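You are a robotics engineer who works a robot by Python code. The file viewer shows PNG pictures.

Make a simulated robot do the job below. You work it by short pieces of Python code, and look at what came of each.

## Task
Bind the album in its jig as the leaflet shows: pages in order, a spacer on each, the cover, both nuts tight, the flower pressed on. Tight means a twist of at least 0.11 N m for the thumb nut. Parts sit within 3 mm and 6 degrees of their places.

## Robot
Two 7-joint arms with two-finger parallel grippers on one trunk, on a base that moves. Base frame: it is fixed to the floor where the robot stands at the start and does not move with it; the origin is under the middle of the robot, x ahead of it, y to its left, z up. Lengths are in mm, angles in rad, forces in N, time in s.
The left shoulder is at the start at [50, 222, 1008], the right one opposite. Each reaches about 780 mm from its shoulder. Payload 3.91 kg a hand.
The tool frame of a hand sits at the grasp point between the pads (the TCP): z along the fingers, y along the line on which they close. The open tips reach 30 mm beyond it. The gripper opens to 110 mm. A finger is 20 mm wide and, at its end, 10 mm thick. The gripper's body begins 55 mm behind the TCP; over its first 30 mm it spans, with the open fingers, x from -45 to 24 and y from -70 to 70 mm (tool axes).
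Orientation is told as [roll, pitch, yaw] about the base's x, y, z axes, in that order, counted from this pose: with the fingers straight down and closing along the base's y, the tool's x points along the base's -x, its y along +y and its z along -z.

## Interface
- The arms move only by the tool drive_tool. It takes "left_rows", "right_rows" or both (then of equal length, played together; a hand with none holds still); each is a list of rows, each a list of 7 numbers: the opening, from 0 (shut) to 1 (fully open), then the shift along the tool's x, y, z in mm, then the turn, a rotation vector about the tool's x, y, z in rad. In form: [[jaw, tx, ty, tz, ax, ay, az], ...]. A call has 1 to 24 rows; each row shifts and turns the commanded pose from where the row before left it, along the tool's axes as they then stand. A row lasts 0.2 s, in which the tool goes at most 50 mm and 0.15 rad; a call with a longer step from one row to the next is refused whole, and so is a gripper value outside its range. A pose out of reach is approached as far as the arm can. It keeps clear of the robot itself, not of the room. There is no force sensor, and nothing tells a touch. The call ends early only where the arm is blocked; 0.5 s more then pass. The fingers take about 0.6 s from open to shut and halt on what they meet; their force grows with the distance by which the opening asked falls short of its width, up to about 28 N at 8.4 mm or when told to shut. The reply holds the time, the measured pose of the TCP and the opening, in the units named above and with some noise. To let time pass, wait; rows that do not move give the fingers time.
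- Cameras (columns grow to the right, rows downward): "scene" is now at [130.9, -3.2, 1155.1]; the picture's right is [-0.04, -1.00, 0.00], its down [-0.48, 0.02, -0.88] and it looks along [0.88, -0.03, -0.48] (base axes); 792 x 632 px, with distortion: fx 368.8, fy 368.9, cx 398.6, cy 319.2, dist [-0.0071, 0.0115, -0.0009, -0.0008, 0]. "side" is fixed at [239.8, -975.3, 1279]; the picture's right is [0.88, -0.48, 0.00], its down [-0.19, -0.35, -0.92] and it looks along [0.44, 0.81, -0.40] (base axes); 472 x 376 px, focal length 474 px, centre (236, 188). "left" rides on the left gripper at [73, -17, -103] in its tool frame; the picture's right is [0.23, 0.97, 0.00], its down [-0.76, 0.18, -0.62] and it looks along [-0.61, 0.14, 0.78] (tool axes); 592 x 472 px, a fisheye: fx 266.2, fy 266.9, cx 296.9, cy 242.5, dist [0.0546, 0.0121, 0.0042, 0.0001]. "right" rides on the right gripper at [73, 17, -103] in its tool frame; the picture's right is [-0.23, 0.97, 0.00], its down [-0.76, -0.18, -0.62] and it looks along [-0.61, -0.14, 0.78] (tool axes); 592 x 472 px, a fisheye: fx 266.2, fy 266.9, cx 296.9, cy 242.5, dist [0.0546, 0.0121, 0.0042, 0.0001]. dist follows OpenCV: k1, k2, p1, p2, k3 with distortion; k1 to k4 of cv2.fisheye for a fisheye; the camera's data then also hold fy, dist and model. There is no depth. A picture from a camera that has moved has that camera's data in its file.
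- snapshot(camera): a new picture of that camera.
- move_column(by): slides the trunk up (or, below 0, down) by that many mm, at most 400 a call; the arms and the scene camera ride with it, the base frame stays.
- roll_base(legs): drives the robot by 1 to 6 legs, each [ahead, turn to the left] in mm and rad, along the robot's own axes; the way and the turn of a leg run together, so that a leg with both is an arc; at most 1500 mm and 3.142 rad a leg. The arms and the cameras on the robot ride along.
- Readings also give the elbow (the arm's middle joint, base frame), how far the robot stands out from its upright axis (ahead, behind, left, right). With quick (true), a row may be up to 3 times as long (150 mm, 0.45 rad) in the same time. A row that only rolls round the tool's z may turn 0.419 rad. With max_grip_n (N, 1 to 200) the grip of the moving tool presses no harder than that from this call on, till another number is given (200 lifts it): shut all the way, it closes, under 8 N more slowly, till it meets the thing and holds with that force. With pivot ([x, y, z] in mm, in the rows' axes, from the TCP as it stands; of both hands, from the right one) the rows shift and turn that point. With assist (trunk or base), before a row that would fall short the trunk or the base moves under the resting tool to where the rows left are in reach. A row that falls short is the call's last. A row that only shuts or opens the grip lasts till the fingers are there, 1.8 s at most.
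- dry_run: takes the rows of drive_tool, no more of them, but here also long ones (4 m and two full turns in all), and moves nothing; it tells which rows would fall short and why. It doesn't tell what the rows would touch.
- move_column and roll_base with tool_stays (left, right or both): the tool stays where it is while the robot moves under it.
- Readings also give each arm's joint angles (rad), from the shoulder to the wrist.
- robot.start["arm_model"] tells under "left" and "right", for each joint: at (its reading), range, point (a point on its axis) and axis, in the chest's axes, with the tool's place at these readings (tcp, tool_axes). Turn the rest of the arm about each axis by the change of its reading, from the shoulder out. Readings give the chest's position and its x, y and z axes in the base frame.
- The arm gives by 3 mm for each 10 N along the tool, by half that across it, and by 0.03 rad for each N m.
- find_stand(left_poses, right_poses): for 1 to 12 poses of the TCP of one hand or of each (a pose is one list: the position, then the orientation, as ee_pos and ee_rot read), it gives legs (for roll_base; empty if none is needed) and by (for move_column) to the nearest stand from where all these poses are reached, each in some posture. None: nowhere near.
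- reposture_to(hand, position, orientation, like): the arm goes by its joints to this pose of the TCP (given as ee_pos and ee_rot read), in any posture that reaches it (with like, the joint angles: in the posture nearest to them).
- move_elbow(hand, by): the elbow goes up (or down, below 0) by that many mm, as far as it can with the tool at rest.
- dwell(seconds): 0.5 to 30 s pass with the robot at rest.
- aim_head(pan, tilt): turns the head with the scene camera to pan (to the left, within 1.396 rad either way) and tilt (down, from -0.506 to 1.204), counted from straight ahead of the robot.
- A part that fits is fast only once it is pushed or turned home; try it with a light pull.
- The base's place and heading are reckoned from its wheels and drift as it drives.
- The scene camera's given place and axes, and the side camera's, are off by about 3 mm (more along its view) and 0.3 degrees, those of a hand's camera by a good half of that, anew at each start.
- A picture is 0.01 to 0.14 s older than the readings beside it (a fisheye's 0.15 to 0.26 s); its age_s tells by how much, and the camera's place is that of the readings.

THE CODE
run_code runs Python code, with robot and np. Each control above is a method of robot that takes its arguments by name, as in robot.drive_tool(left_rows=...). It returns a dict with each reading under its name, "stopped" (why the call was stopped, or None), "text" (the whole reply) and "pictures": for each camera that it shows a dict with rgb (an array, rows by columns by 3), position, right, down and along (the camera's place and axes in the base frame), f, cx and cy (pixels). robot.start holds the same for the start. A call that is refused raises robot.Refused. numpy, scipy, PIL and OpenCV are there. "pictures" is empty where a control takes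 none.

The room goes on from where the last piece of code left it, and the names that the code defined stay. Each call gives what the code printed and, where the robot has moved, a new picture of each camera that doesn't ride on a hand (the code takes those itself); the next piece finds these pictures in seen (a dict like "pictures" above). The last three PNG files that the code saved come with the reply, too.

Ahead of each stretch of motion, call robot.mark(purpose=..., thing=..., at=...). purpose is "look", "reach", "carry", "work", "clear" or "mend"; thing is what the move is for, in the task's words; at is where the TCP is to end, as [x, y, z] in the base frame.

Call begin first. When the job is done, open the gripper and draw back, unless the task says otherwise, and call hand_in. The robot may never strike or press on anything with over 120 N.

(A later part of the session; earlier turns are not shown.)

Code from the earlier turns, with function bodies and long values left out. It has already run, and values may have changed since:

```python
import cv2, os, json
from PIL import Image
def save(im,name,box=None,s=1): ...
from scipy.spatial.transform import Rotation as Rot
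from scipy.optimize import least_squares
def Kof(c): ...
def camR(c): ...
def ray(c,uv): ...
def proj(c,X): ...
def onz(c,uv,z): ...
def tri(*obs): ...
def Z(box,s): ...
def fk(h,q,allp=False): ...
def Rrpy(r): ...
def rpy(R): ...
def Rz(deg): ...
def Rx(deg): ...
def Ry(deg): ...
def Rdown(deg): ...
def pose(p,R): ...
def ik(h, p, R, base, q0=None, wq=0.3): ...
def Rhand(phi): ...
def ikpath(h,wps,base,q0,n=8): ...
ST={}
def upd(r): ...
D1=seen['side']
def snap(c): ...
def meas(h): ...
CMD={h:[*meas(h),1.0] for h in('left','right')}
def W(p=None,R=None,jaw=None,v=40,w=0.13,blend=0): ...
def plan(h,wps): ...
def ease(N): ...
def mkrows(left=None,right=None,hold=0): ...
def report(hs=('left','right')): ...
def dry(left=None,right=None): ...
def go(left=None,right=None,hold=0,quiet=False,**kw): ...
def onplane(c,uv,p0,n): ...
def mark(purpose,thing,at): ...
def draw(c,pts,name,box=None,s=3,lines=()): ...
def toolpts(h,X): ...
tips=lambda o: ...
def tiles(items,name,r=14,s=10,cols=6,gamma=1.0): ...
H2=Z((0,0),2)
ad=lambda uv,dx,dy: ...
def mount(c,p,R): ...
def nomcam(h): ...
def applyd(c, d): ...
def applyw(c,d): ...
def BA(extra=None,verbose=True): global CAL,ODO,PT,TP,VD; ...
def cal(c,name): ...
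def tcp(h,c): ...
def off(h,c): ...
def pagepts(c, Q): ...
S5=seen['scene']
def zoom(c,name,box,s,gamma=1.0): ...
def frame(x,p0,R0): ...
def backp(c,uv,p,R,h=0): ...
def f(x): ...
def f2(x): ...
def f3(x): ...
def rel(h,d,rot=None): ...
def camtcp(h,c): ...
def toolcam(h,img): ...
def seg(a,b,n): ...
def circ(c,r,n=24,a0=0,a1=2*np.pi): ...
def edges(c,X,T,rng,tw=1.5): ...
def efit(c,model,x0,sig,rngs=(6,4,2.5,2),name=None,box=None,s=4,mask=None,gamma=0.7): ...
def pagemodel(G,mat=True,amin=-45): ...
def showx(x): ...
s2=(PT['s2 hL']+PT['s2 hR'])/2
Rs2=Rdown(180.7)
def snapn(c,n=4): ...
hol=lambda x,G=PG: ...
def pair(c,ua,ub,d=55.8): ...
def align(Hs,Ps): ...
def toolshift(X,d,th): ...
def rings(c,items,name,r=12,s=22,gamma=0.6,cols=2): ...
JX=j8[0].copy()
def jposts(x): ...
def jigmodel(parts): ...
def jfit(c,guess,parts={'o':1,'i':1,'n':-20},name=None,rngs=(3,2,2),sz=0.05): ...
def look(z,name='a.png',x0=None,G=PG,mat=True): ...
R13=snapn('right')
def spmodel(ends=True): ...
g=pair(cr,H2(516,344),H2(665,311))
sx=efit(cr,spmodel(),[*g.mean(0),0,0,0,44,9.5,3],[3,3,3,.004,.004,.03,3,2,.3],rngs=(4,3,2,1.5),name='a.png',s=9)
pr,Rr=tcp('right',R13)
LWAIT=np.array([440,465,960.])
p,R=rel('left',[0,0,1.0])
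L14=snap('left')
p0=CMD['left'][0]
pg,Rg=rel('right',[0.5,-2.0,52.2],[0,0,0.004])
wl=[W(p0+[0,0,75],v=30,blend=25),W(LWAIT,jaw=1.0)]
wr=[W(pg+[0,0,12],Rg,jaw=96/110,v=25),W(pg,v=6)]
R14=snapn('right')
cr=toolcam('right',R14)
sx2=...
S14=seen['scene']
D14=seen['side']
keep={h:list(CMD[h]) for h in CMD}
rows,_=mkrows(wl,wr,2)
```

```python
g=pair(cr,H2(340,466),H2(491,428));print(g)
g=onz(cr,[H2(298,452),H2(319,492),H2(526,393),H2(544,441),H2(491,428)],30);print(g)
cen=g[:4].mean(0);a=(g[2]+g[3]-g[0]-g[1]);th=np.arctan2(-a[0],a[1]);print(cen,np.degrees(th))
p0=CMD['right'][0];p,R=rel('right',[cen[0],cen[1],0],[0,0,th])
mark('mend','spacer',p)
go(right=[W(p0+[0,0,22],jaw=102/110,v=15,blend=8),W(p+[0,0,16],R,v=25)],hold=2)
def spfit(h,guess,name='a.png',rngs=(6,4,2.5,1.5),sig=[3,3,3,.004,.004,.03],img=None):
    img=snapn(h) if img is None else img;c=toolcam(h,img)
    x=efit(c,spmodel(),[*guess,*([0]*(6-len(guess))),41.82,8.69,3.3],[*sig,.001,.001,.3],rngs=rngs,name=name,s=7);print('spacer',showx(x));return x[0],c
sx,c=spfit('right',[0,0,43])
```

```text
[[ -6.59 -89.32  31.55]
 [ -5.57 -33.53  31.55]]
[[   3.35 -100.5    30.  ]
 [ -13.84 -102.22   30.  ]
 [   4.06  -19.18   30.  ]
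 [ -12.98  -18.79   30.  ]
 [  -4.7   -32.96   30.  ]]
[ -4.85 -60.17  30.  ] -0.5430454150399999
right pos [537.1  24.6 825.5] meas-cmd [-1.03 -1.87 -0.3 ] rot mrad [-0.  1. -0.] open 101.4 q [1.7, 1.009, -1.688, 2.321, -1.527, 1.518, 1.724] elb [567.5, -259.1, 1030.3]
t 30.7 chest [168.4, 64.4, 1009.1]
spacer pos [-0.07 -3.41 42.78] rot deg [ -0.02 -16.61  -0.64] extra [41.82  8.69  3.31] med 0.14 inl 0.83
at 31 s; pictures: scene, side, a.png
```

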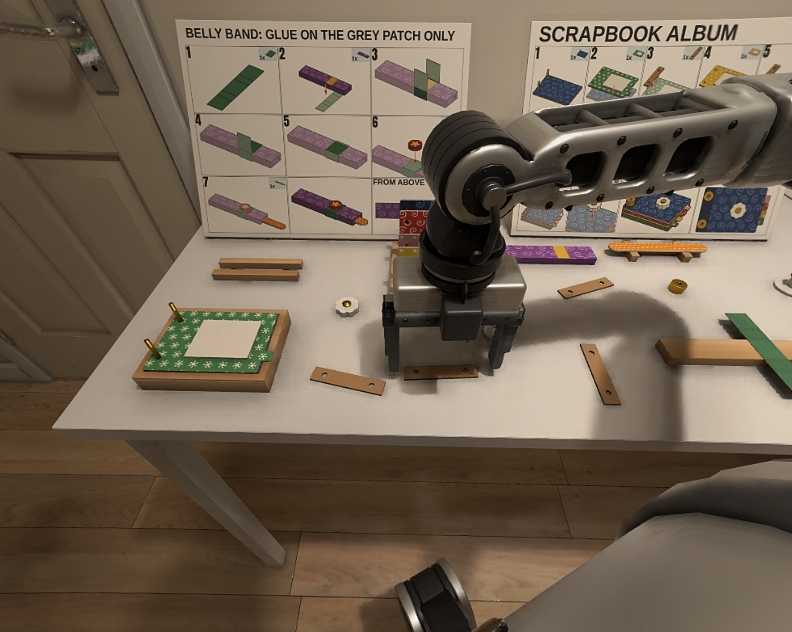

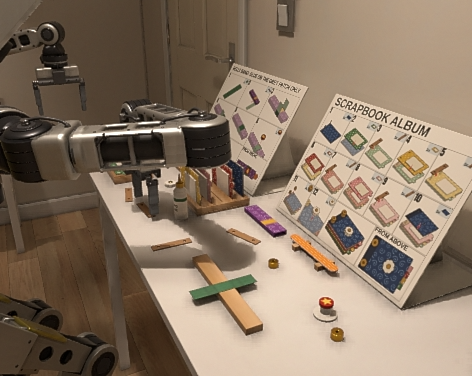

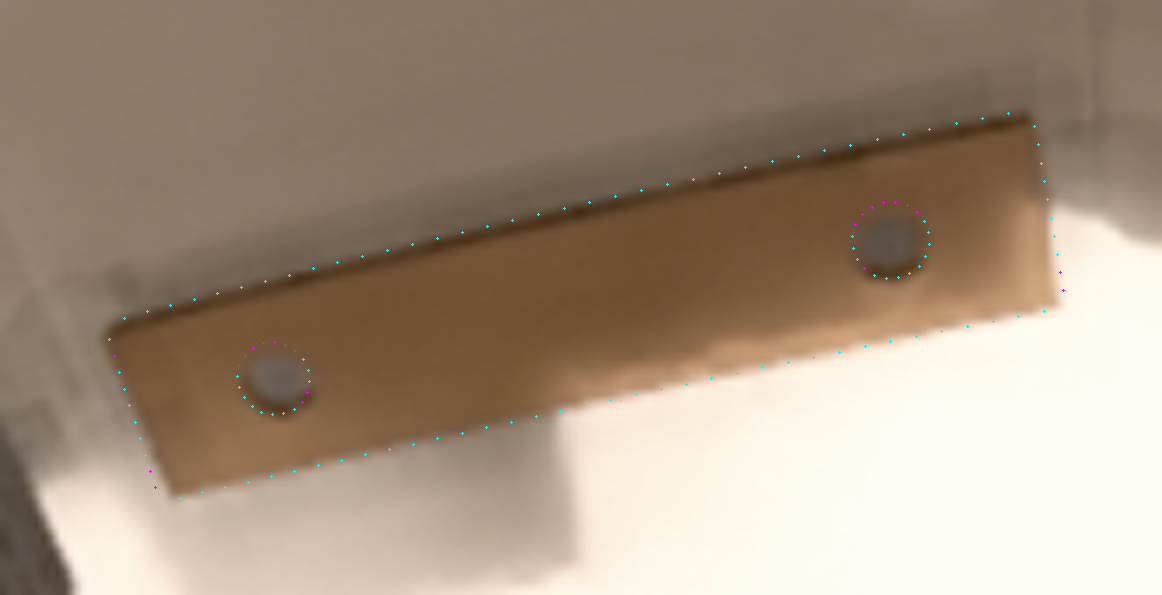

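```python
def efit(c,model,x0,sig,rngs=(6,4,2.5,2),name=None,box=None,s=4,mask=None,gamma=0.7):
    x0=np.array(x0,float);x=x0.copy();sig=np.array(sig,float)
    for rng in rngs:
        X,T=model(x);e,n,g=edges(c,X,T,rng,tw=0.7)
        w=np.clip(g/15,0,1)*(g>4)*(e[:,0]>2)*(e[:,1]>2)
        if mask is not None:w=w*mask(e)
        k=max(rng/2.5,1)
        def r(y):
            d=((proj(c,model(y)[0])-e)*n).sum(1)/0.4
            return np.r_[w*np.sign(d)*k*np.sqrt(np.log1p((d/k)**2)),(y-x0)/sig]
        x=least_squares(r,x,x_scale=sig,diff_step=None).x
    res=((proj(c,model(x)[0])-e)*n).sum(1)
    if name:
        u=proj(c,model(x)[0])
        if box is None: box=(max(int(u[:,0].min())-15,0),max(int(u[:,1].min())-15,0),int(u[:,0].max())+15,int(u[:,1].max())+15)
        im=(255*(c['rgb'][box[1]:box[3],box[0]:box[2]]/255.)**gamma).astype(np.uint8);im=cv2.resize(im,None,fx=s,fy=s,interpolation=cv2.INTER_CUBIC)
        for a,ww,rr in zip((u-box[:2]+.5)*s-.5,w,res):cv2.circle(im,(int(round(a[0])),int(round(a[1]))),1,(0,255,255) if ww>.3 and abs(rr)<.8 else(255,0,255),-1)
        Image.fromarray(im).save(name)
    return x,float(np.median(np.abs(res[w>0]))),float(((np.abs(res)<.8)&(w>.3)).mean())
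def spmodel():
    def m(x):
        Lh,Wh,hr,t=x[6:10]
        S=[seg((Wh,-Lh+2,t),(Wh,Lh-2,t),36),seg((-Wh,-Lh+2,0),(-Wh,Lh-2,0),36),circ((0,-27.9,0),hr,16,-1.7,1.7),circ((0,27.9,0),hr,16,-1.7,1.7),
           seg((-Wh+1.5,-Lh,0),(Wh-1.5,-Lh,0),10),seg((-Wh+1.5,Lh,0),(Wh-1.5,Lh,0),10)]
        R=Rot.from_rotvec(x[3:6]).as_matrix()
        return np.vstack([a for a,b in S])@R.T+x[:3],np.vstack([b for a,b in S])@R.T
    return m
for cc,gs in((c,[-0.5,-3.3,43]),(toolcam('right',R13),[0.5,-2,79.4])):
    x=efit(cc,spmodel(),[*gs,0,0,0,41.82,8.9,3.2,2.5],[3,3,3,.004,.004,.03,1,.5,.2,.5],rngs=(3,2,1.5),name='b.png' if cc is c else None,s=7);print(showx(x))
SP=[41.85,8.85,3.2,2.6]
def spfit(h,guess,name='a.png',rngs=(5,3,2,1.5),sig=[3,3,3,.006,.006,.03],img=None):
    img=snapn(h) if img is None else img;c=toolcam(h,img)
    x=efit(c,spmodel(),[*guess,*([0]*(6-len(guess))),*SP],[*sig,.001,.001,.1,.1],rngs=rngs,name=name,s=7);print('spacer',showx(x));return x[0],c
p,R=rel('right',[-0.6,-3.2,15.2],[0,0,-0.008])
mark('reach','spacer',p)
go(right=[W(p,R,v=6)],hold=2)
sx,c=spfit('right',[0,0,28])
```

```text
pos [-0.98 -3.47 43.08] rot deg [ 0.05  0.03 -0.65] extra [41.76  8.96  3.18  2.96] med 0.07 inl 1.00
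pos [ 0.24 -2.1  81.54] rot deg [ 0.04 -0.    0.31] extra [42.3   9.28  2.9   2.52] med 0.07 inl 0.98
right pos [537.1  28.  809.9] meas-cmd [-0.37 -1.66 -0.7 ] rot mrad [-0.  2.  1.] open 101.4 q [1.7, 0.995, -1.745, 2.318, -1.564, 1.475, 1.724] elb [569.5, -254.8, 1027.1]
t 32.0 chest [168.7, 64.3, 1007.8]
spacer pos [-0.36 -0.73 28.03] rot deg [-0.08 -0.37 -0.13] extra [41.85  8.85  3.07  2.82] med 0.14 inl 1.00
at 32 s; pictures: scene, side, b.png, a.png
```

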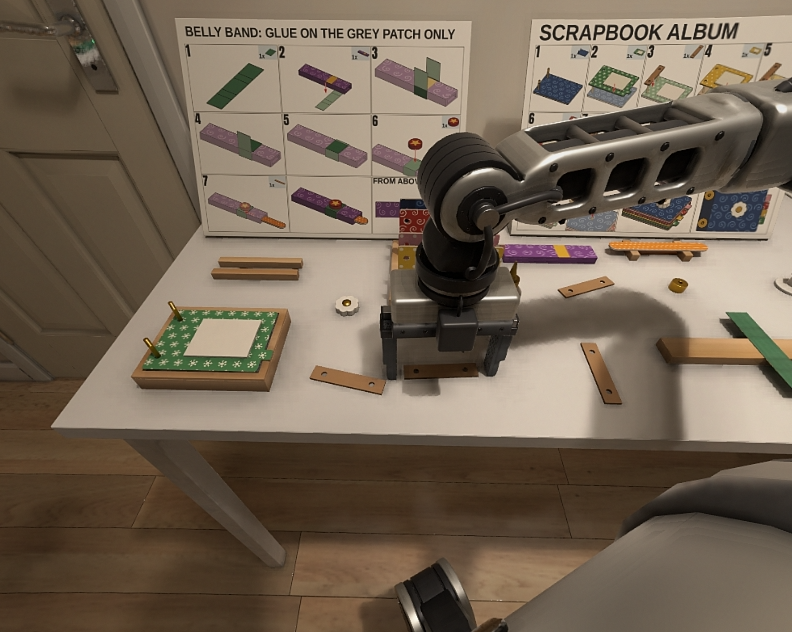

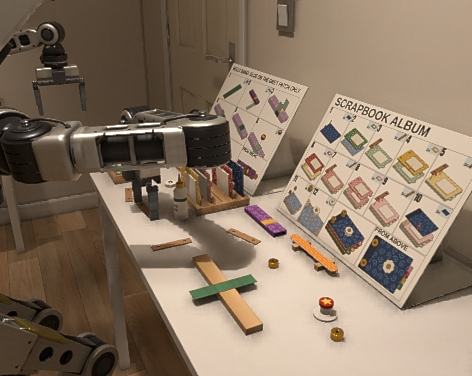

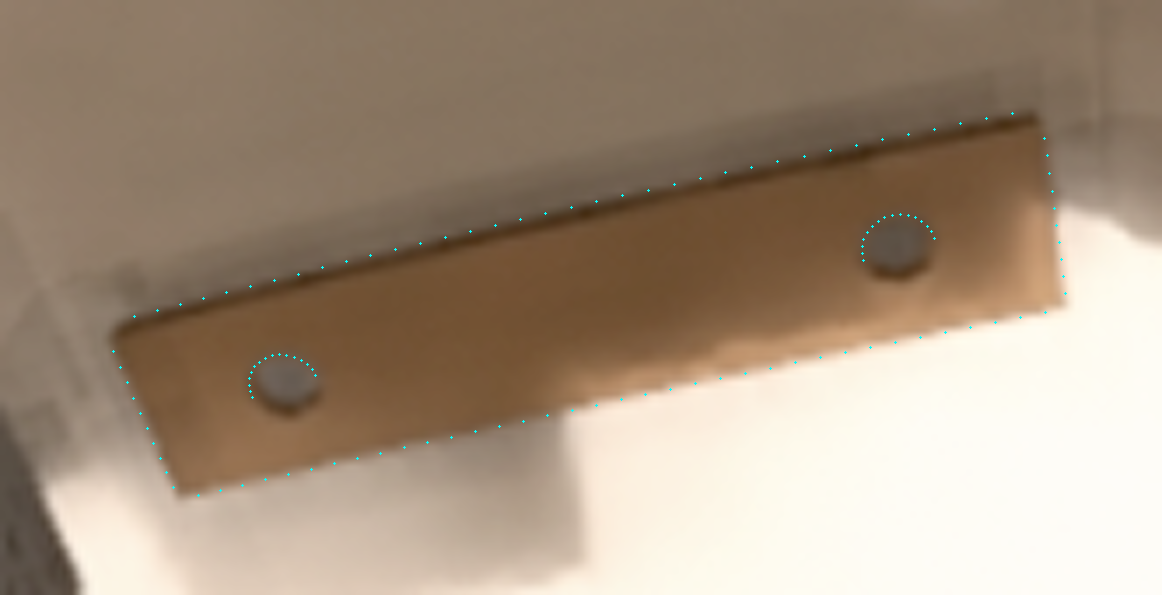

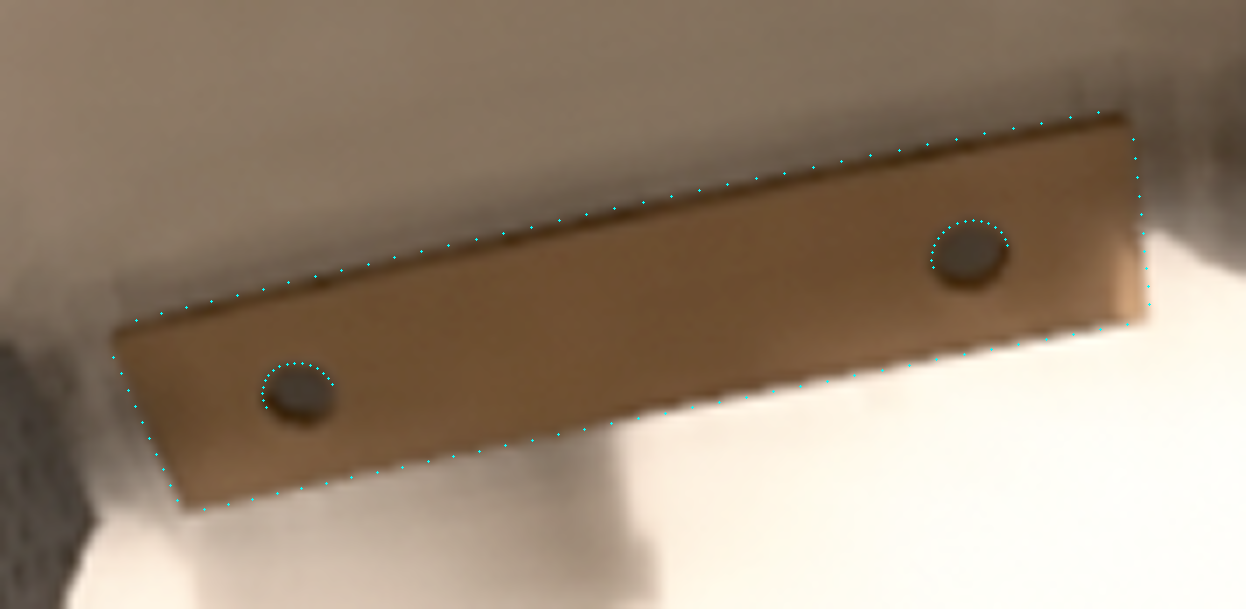

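```python
p,R=rel('right',[0,-0.4,0.6])
go(right=[W(p,jaw=74/110)],hold=4,max_grip_n=14)
sx,c=spfit('right',[0,0,28],name='a.png')
```

```text
right pos [538.   28.8 810.5] meas-cmd [ 0.54 -1.26  0.5 ] rot mrad [-0.  2.  1.] open 83.1 q [1.698, 0.995, -1.744, 2.314, -1.564, 1.477, 1.721] elb [569.5, -254.8, 1027.1]
t 34.0 chest [168.9, 64.3, 1007.7]
spacer pos [-0.66 -0.04 26.44] rot deg [-0.03 -0.22 -0.09] extra [41.85  8.85  3.15  2.67] med 0.08 inl 0.91
at 34 s; pictures: scene, side, a.png
```

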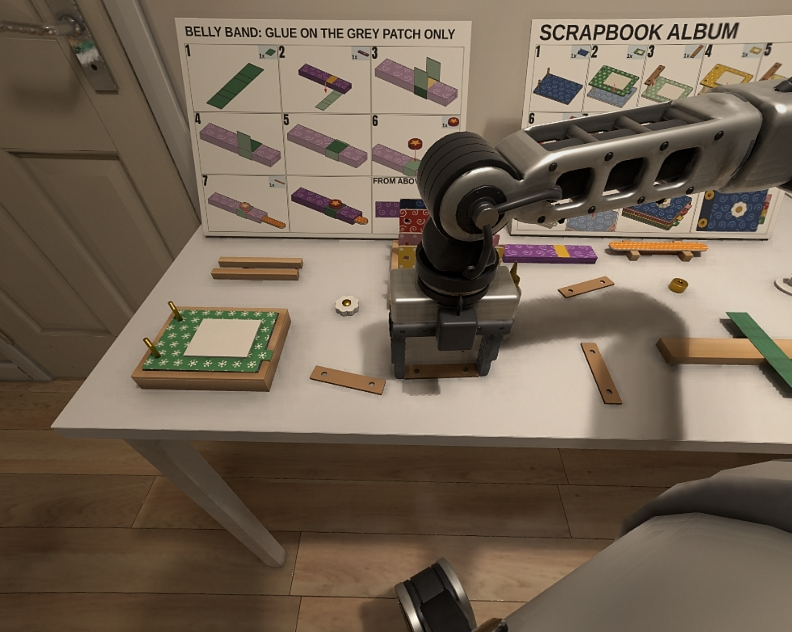

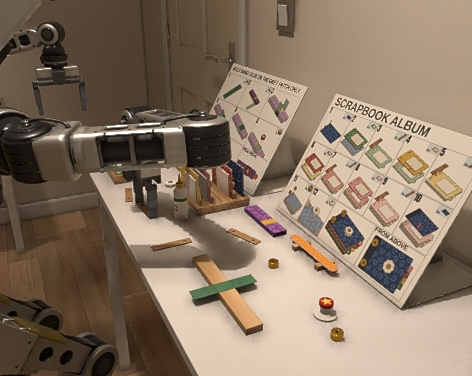

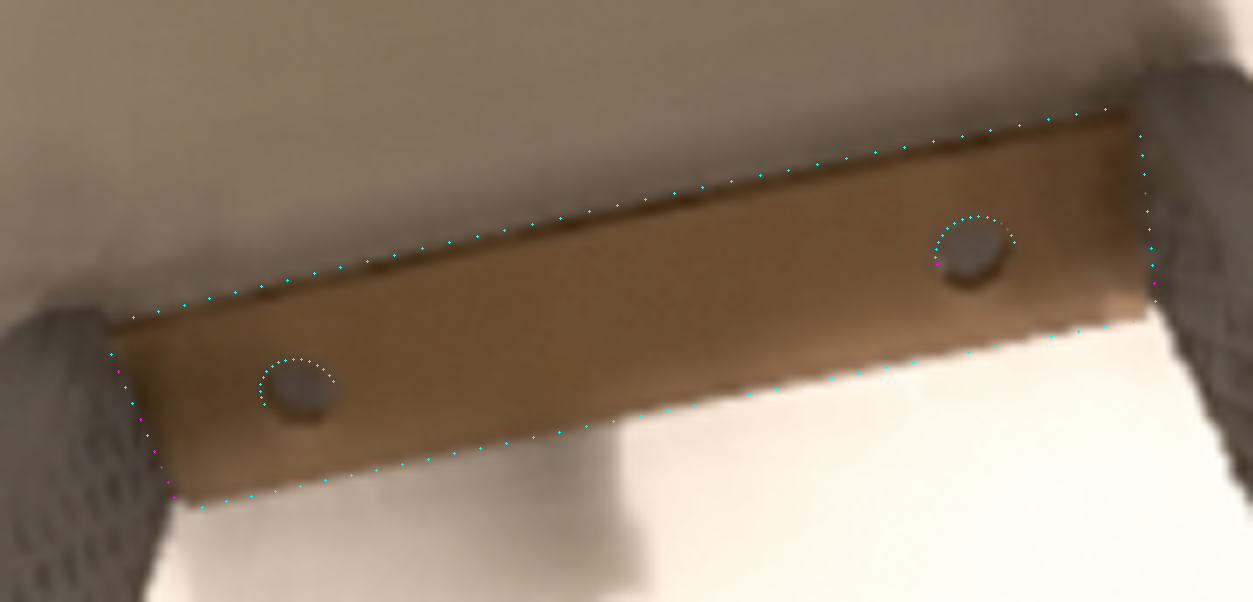

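```python
pm=np.array([571.3,338.2,833.0])
RJ2=Rdown(-90-2.4)
rp=pm-14*RJ2[:,0]+[0,0,38]
p0=CMD['right'][0]
wr=[W(p0+[0,5,55],v=25,blend=25),W(rp+[0,-35,12],RJ2,v=45,blend=20),W(rp,v=20)]
dry(right=wr)
mark('carry','spacer',rp)
go(right=wr,hold=2)
R16=snapn('right');sx,c16=spfit('right',[-0.4,0,27.3],img=R16,sig=[3,1,.5,.006,.006,.02])
pr,Rr=tcp('right',R16)
Pg=(np.array([pm-27.9*RJ2[:,1],pm+27.9*RJ2[:,1]])-pr)@Rr;print(Pg)
draw(c16,Pg,'b.png',(190,70,420,230),6)
```

```text
rows 17
every row is in reach
right pos [571.3 323.3 871.3] meas-cmd [ 0.59 -0.91  0.3 ] rot mrad [-3.  3. -0.] open 83.1 q [1.693, -0.031, -1.576, 1.143, -1.454, 1.614, 0.082] elb [563.0, 35.8, 1044.4]
t 37.9 chest [169.3, 65.4, 1011.4]
spacer pos [-1.37 -0.22 27.59] rot deg [-0.21 -0.18 -0.15] extra [41.85  8.85  3.23  2.71] med 0.17 inl 0.88
[[ 15.89 -28.14  37.84]
 [ 15.89  27.66  37.8 ]]
at 38 s; pictures: scene, side, a.png, b.png
```

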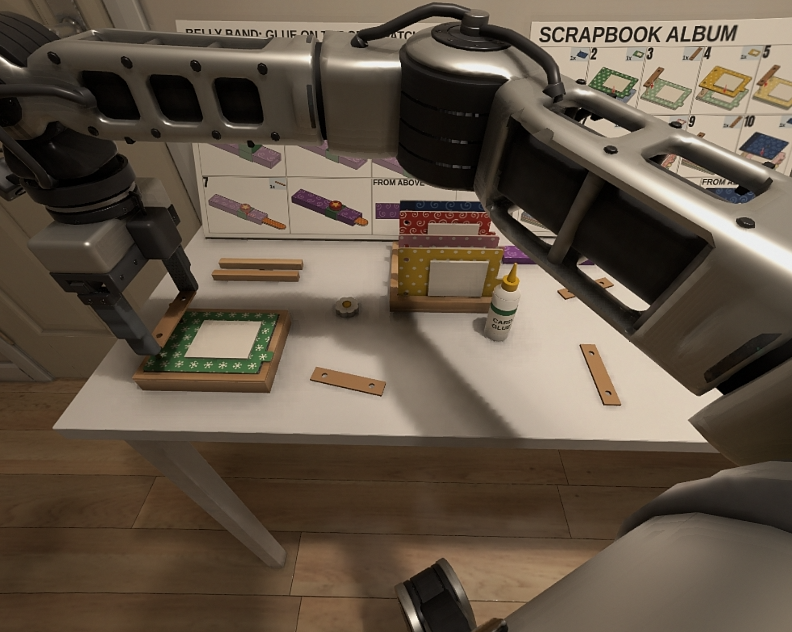

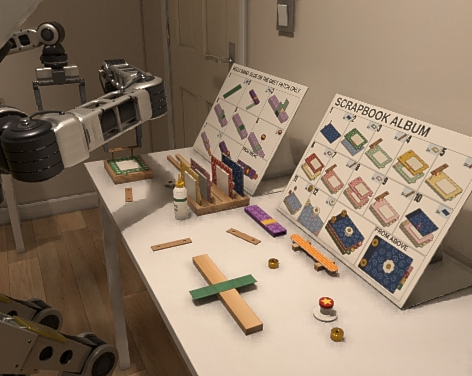

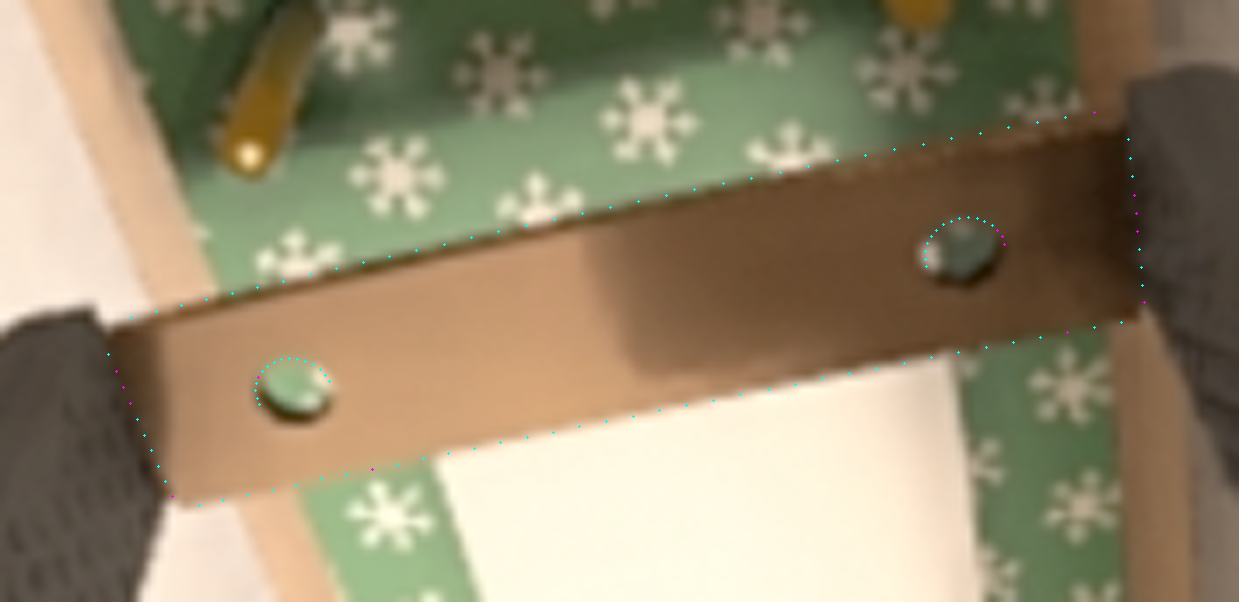

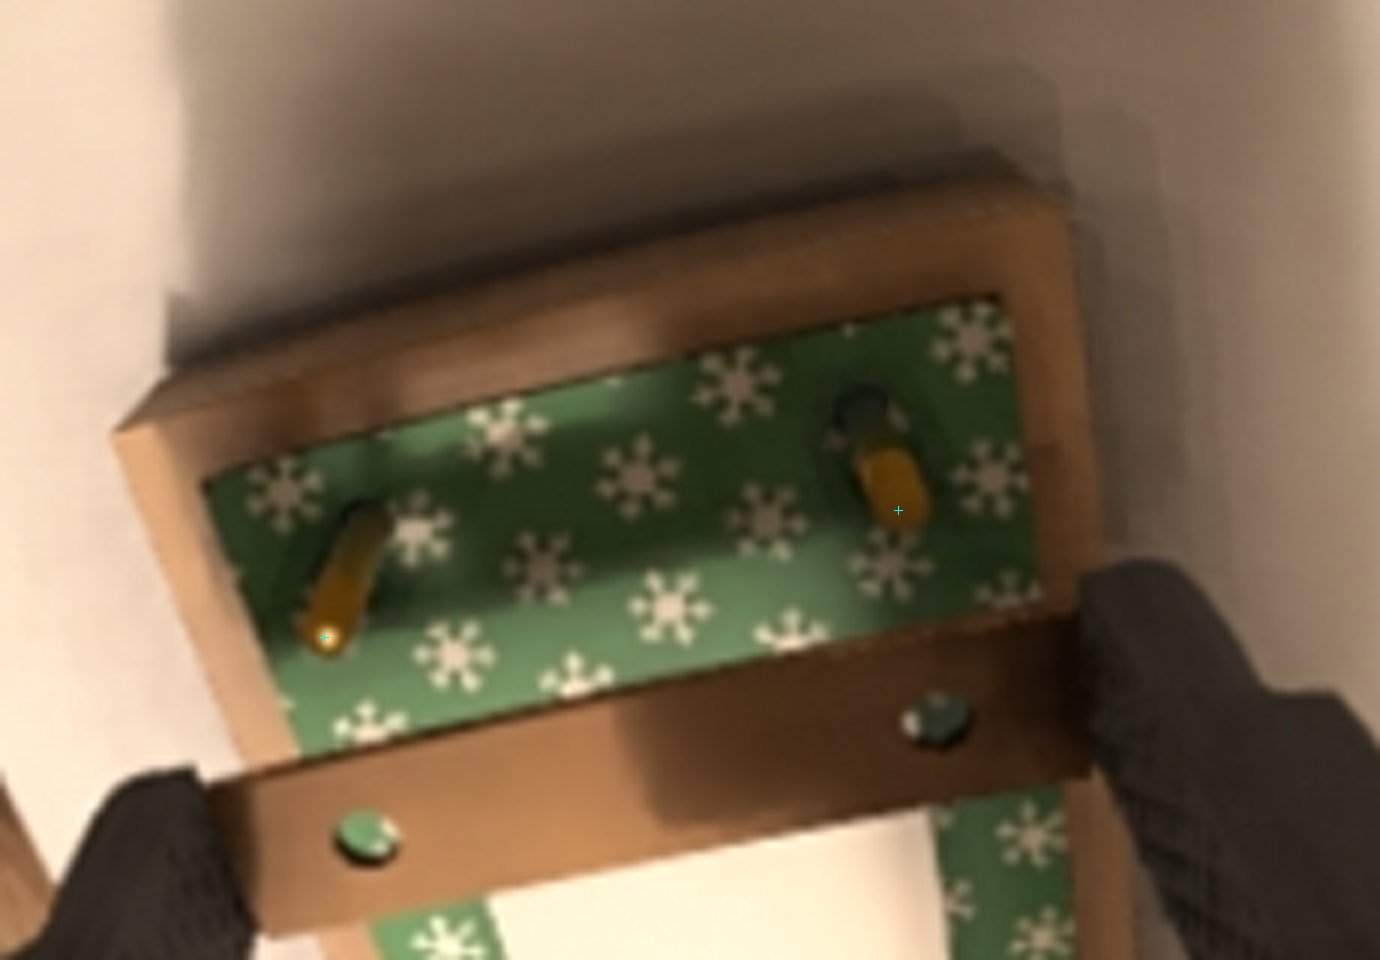

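```python
def postcurves(c,R,p,y,r,l0,l1,top=True):
    cen=np.array([0,y,0.]);v=R.T@(np.array(c['position'])-p)-cen;az=np.arctan2(v[1],v[0]);nn=np.array([-np.sin(az),np.cos(az),0])
    S=[seg(cen+s*r*nn+[0,0,l0],cen+s*r*nn+[0,0,l1],10) for s in(-1,1)]
    if top:S.append(circ(cen,r,12,az+np.pi/2+.13,az+3*np.pi/2+.13))
    return S
def jigmodel2(c,posts=(0.5,12,True),side=(-12,-8),jig=True):
    def m(x):
        R=Rot.from_rotvec(x[3:6]).as_matrix();ao,ai,wo,wi,h=JX[6:11];h=x[7];S=[]
        if jig:S+=[seg((ai,-wi+2,h),(ai,wi-2,h),30),seg((ao-1,-wo,h),(side[0],-wo,h),20),seg((ao-1,wo,h),(side[1],wo,h),20)]
        if posts:
            for y in(-27.9,27.9):S+=postcurves(c,R,x[:3],y,x[6],*posts)
        return np.vstack([a for a,b in S])@R.T+x[:3],np.vstack([b for a,b in S])@R.T
    return m
xa=efit(c16,jigmodel2(c16,jig=False),[*Pg.mean(0),0,0,0,2.5,30.5],[2,2,2,.005,.005,.02,.2,.001],rngs=(2.5,2,1.5),name='a.png',s=9);print('posts',showx(xa))
xb=efit(c16,jigmodel2(c16,posts=None),[*Pg.mean(0),0,0,0,2.5,30.5],[2,2,2,.005,.005,.02,.001,.001],rngs=(2.5,2,1.5));print('jig',showx(xb))
xc=efit(c16,jigmodel2(c16),[*Pg.mean(0),0,0,0,2.5,30.5],[2,2,2,.005,.005,.02,.2,.5],rngs=(2.5,2,1.5),name='b.png',s=7);print('both',showx(xc))
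def sph(x): return np.array([[0,-27.9,0],[0,27.9,0]])@Rot.from_rotvec(x[3:6]).as_matrix().T+x[:3]
Hs=sph(sx);print(Hs)
rings(c16,[(Hs[i],[(Hs[i],3.1,(0,255,255)),(Hs[i]+[0,0,2.7],3.1,(255,255,0))]) for i in(0,1)],'c.png',r=10,s=24)
```

```text
posts pos [16.15  0.31 39.84] rot deg [-0.01 -0.05  0.99] extra [ 2.63 30.5 ] med 0.11 inl 0.97
jig pos [16.24 -0.3  38.29] rot deg [-0.01 -0.01  0.04] extra [ 2.5 30.5] med 0.10 inl 0.89
both pos [16.34  0.22 38.6 ] rot deg [ 0.6  -0.2   0.31] extra [ 2.6 30.3] med 0.12 inl 0.87
[[ -1.44 -28.12  27.69]
 [ -1.29  27.68  27.48]]
at 38 s; pictures: a.png, b.png, c.png
```

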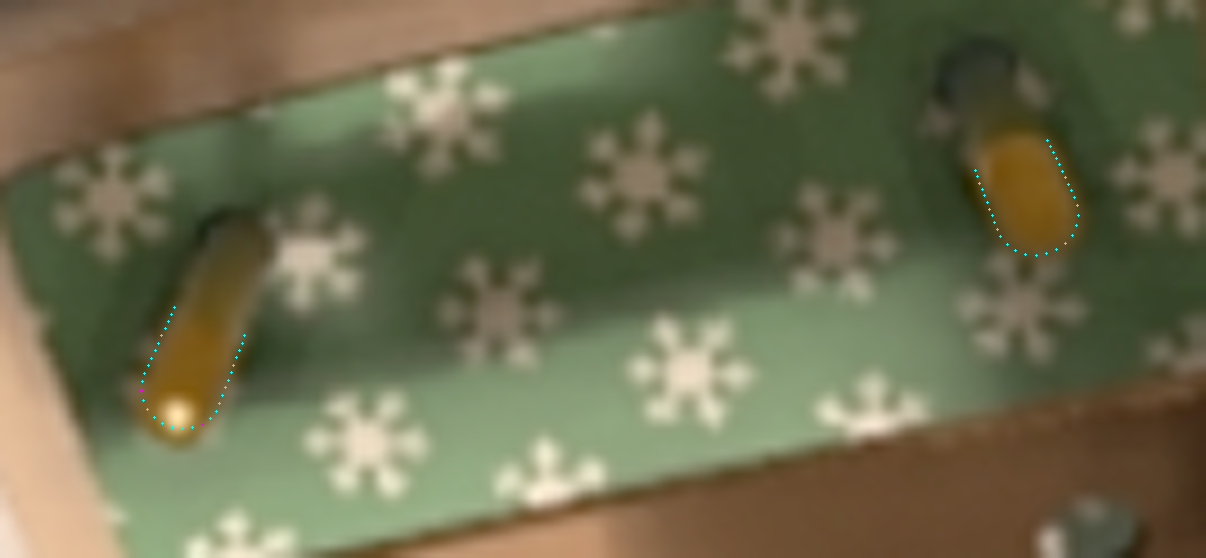

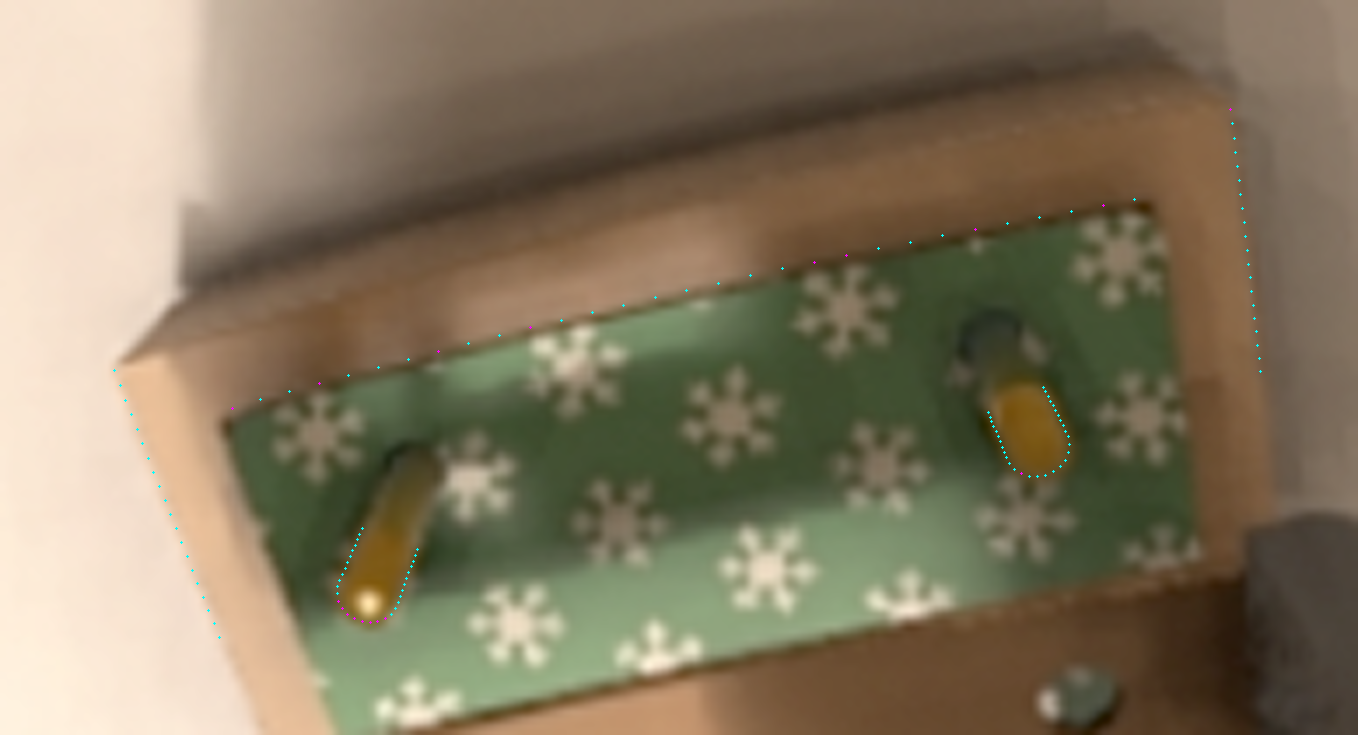

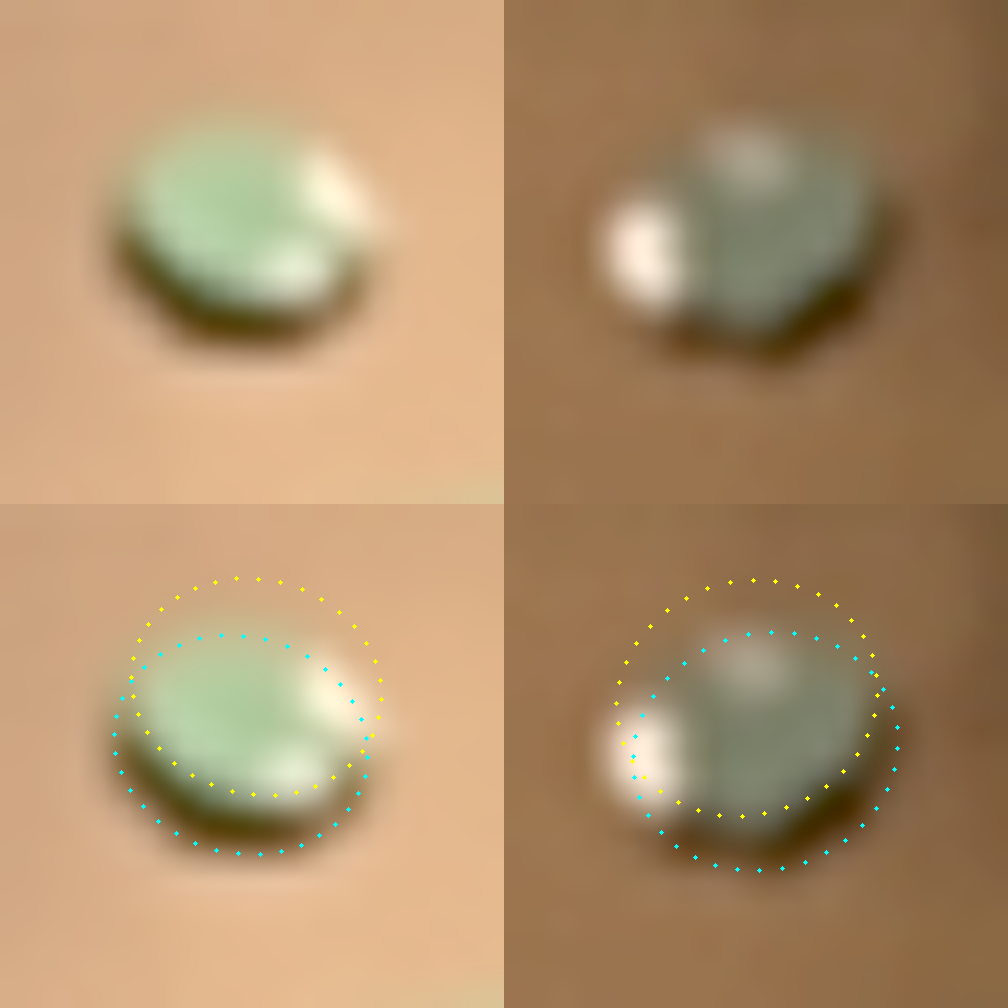

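```python
SP=[41.9,9.0,3.25,2.0]
p,R=rel('right',[17.45,0.3,6.7],[0,0,0.004]);mark('carry','spacer',p);go(right=[W(p,R,v=9)],hold=2)
def splook(h,z,s0,posts=(12,22,False)):
    img=snapn(h);sx,c=spfit(h,s0,img=img,sig=[1,.5,.2,.003,.003,.01],rngs=(2,1.5),name=None)
    Hs=sph(sx)
    xb=efit(c,jigmodel2(c,posts=None,side=(-12,-8)),[*Hs.mean(0)[:2],z,0,0,0,2.5,30.5],[2,2,1,.003,.003,.02,.001,.001],rngs=(2.5,2,1.5),name='b.png',s=6);print('jig',showx(xb))
    Pp=sph(xb[0]);print(Pp-Hs)
    rings(c,[(Hs[i],[(Hs[i],3.2,(0,255,255)),(Pp[i],2.5,(255,0,0))]) for i in(0,1)],'a.png',r=11,s=23)
    return c,sx,xb[0]
c17,sx,jx=splook('right',31.7,[-1.15,-0.25,27.6])
```

```text
right pos [571.8 340.9 864.7] meas-cmd [ 0.06 -0.73  0.4 ] rot mrad [-3.  3.  4.] open 83.1 q [1.679, -0.103, -1.585, 1.028, -1.464, 1.606, 0.038] elb [550.6, 52.2, 1042.8]
t 39.2 chest [169.3, 65.4, 1011.3]
spacer pos [-1.24 -0.3  27.58] rot deg [-0.05 -0.07 -0.11] extra [41.9   9.    3.13  2.17] med 0.28 inl 0.73
jig pos [-1.94 -0.62 31.27] rot deg [-0.    0.   -0.31] extra [ 2.5 30.5] med 0.21 inl 0.77
[[-0.79 -0.32  3.66]
 [-0.6  -0.32  3.71]]
at 39 s; pictures: scene, side, b.png, a.png
```

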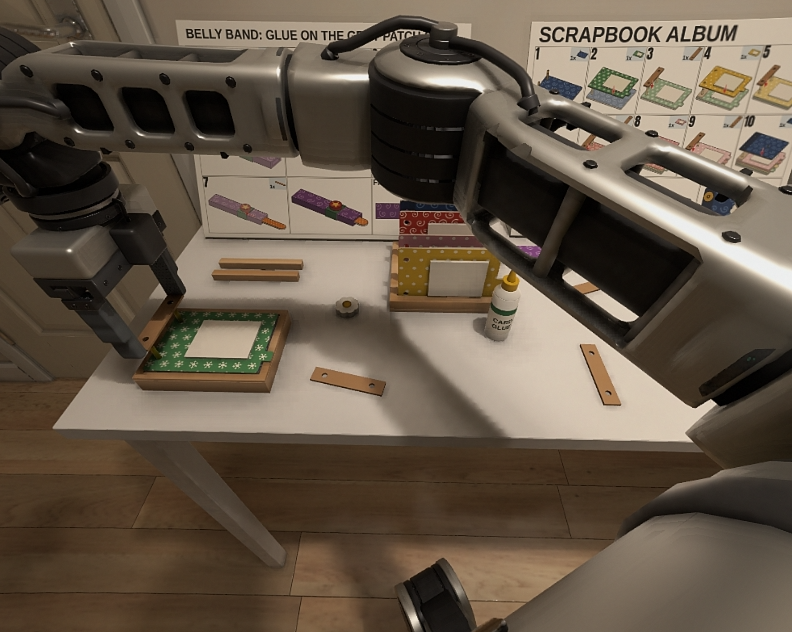

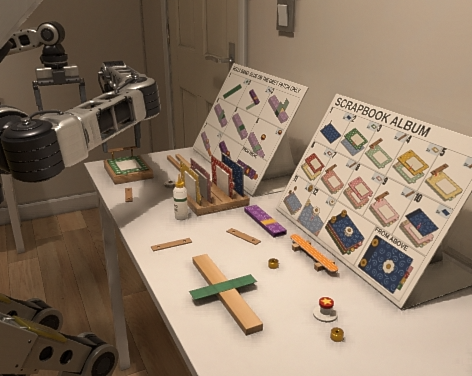

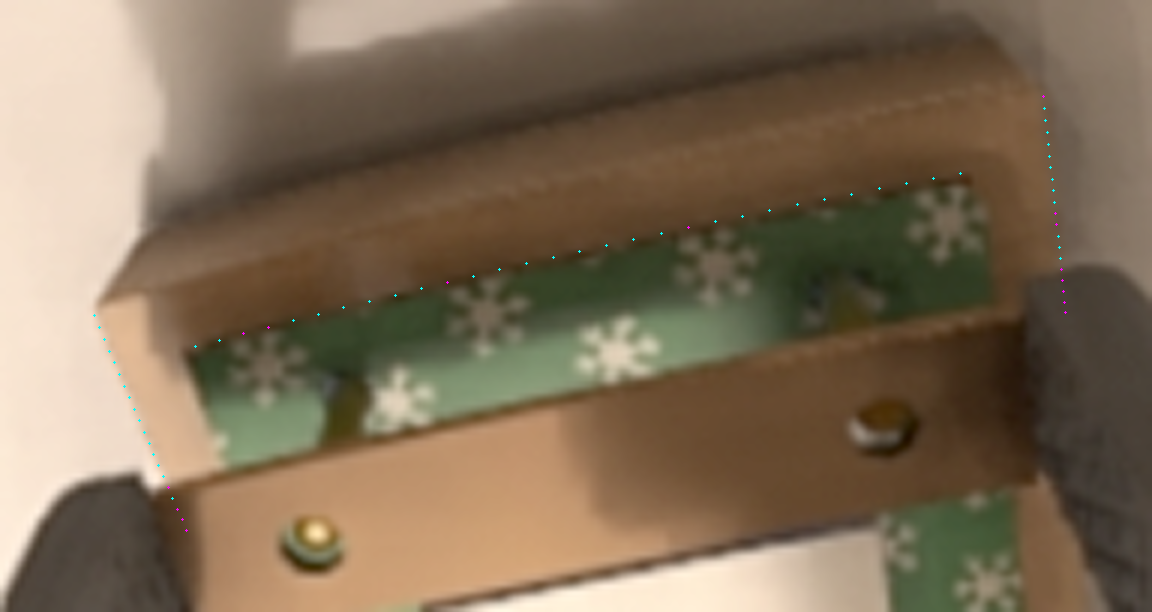

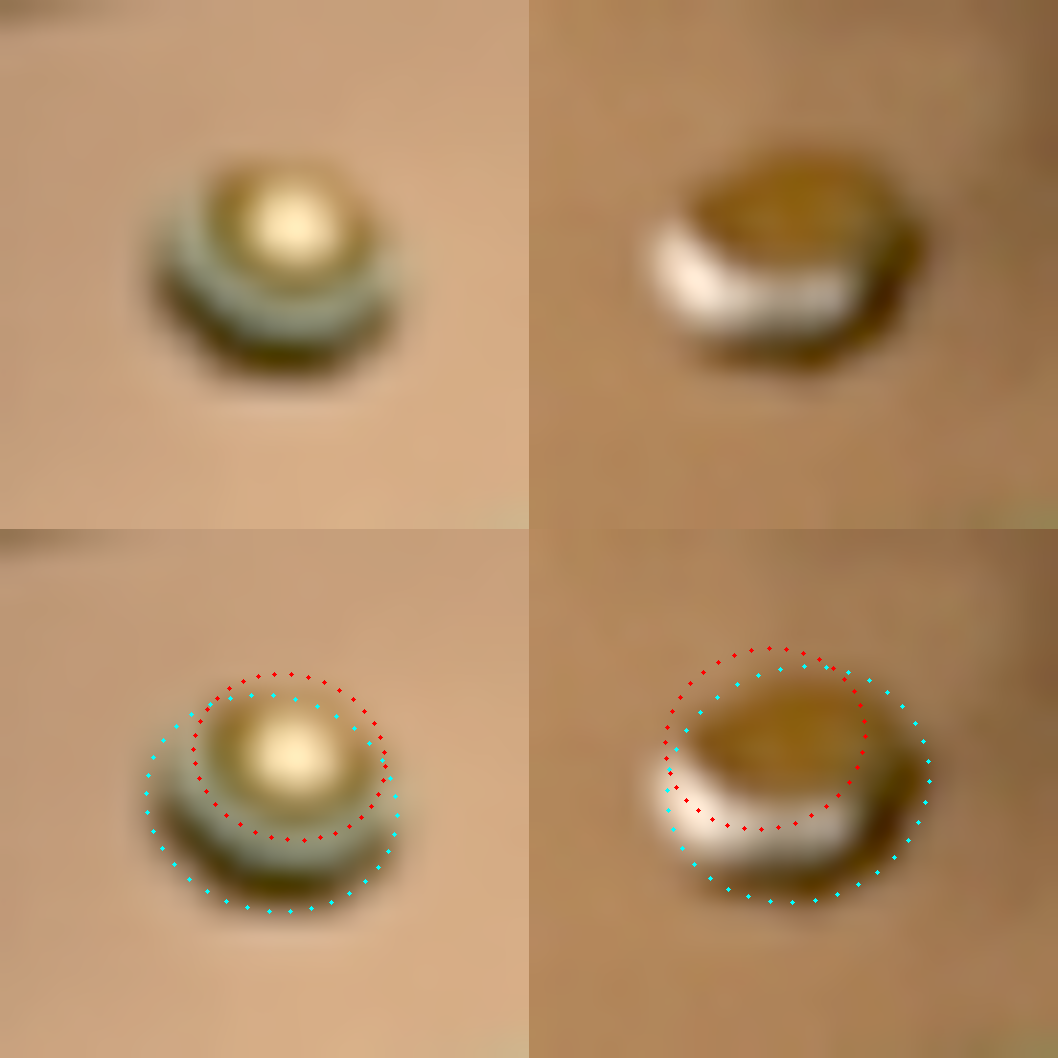

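```python
p,R=rel('right',[-0.3,0.0,4.5]);go(right=[W(p,R,v=1.7)],hold=2)
c18,sx,jx=splook('right',27.0,[-1.15,-0.25,27.6])
```

```text
right pos [571.5 341.5 859.3] meas-cmd [-0.23  0.17 -0.5 ] rot mrad [-3.  3.  4.] open 83.1 q [1.672, -0.103, -1.59, 1.035, -1.468, 1.599, 0.044] elb [552.1, 51.1, 1041.5]
t 40.5 chest [169.3, 65.4, 1011.4]
spacer pos [-1.24 -0.3  27.53] rot deg [-0.06 -0.09 -0.25] extra [41.9   9.    3.16  2.15] med 0.25 inl 0.81
jig pos [-1.86  0.06 26.7 ] rot deg [-0.01 -0.   -0.08] extra [ 2.5 30.5] med 0.25 inl 0.69
[[-0.54  0.36 -0.86]
 [-0.7   0.36 -0.8 ]]
at 41 s; pictures: scene, side, b.png, a.png
```

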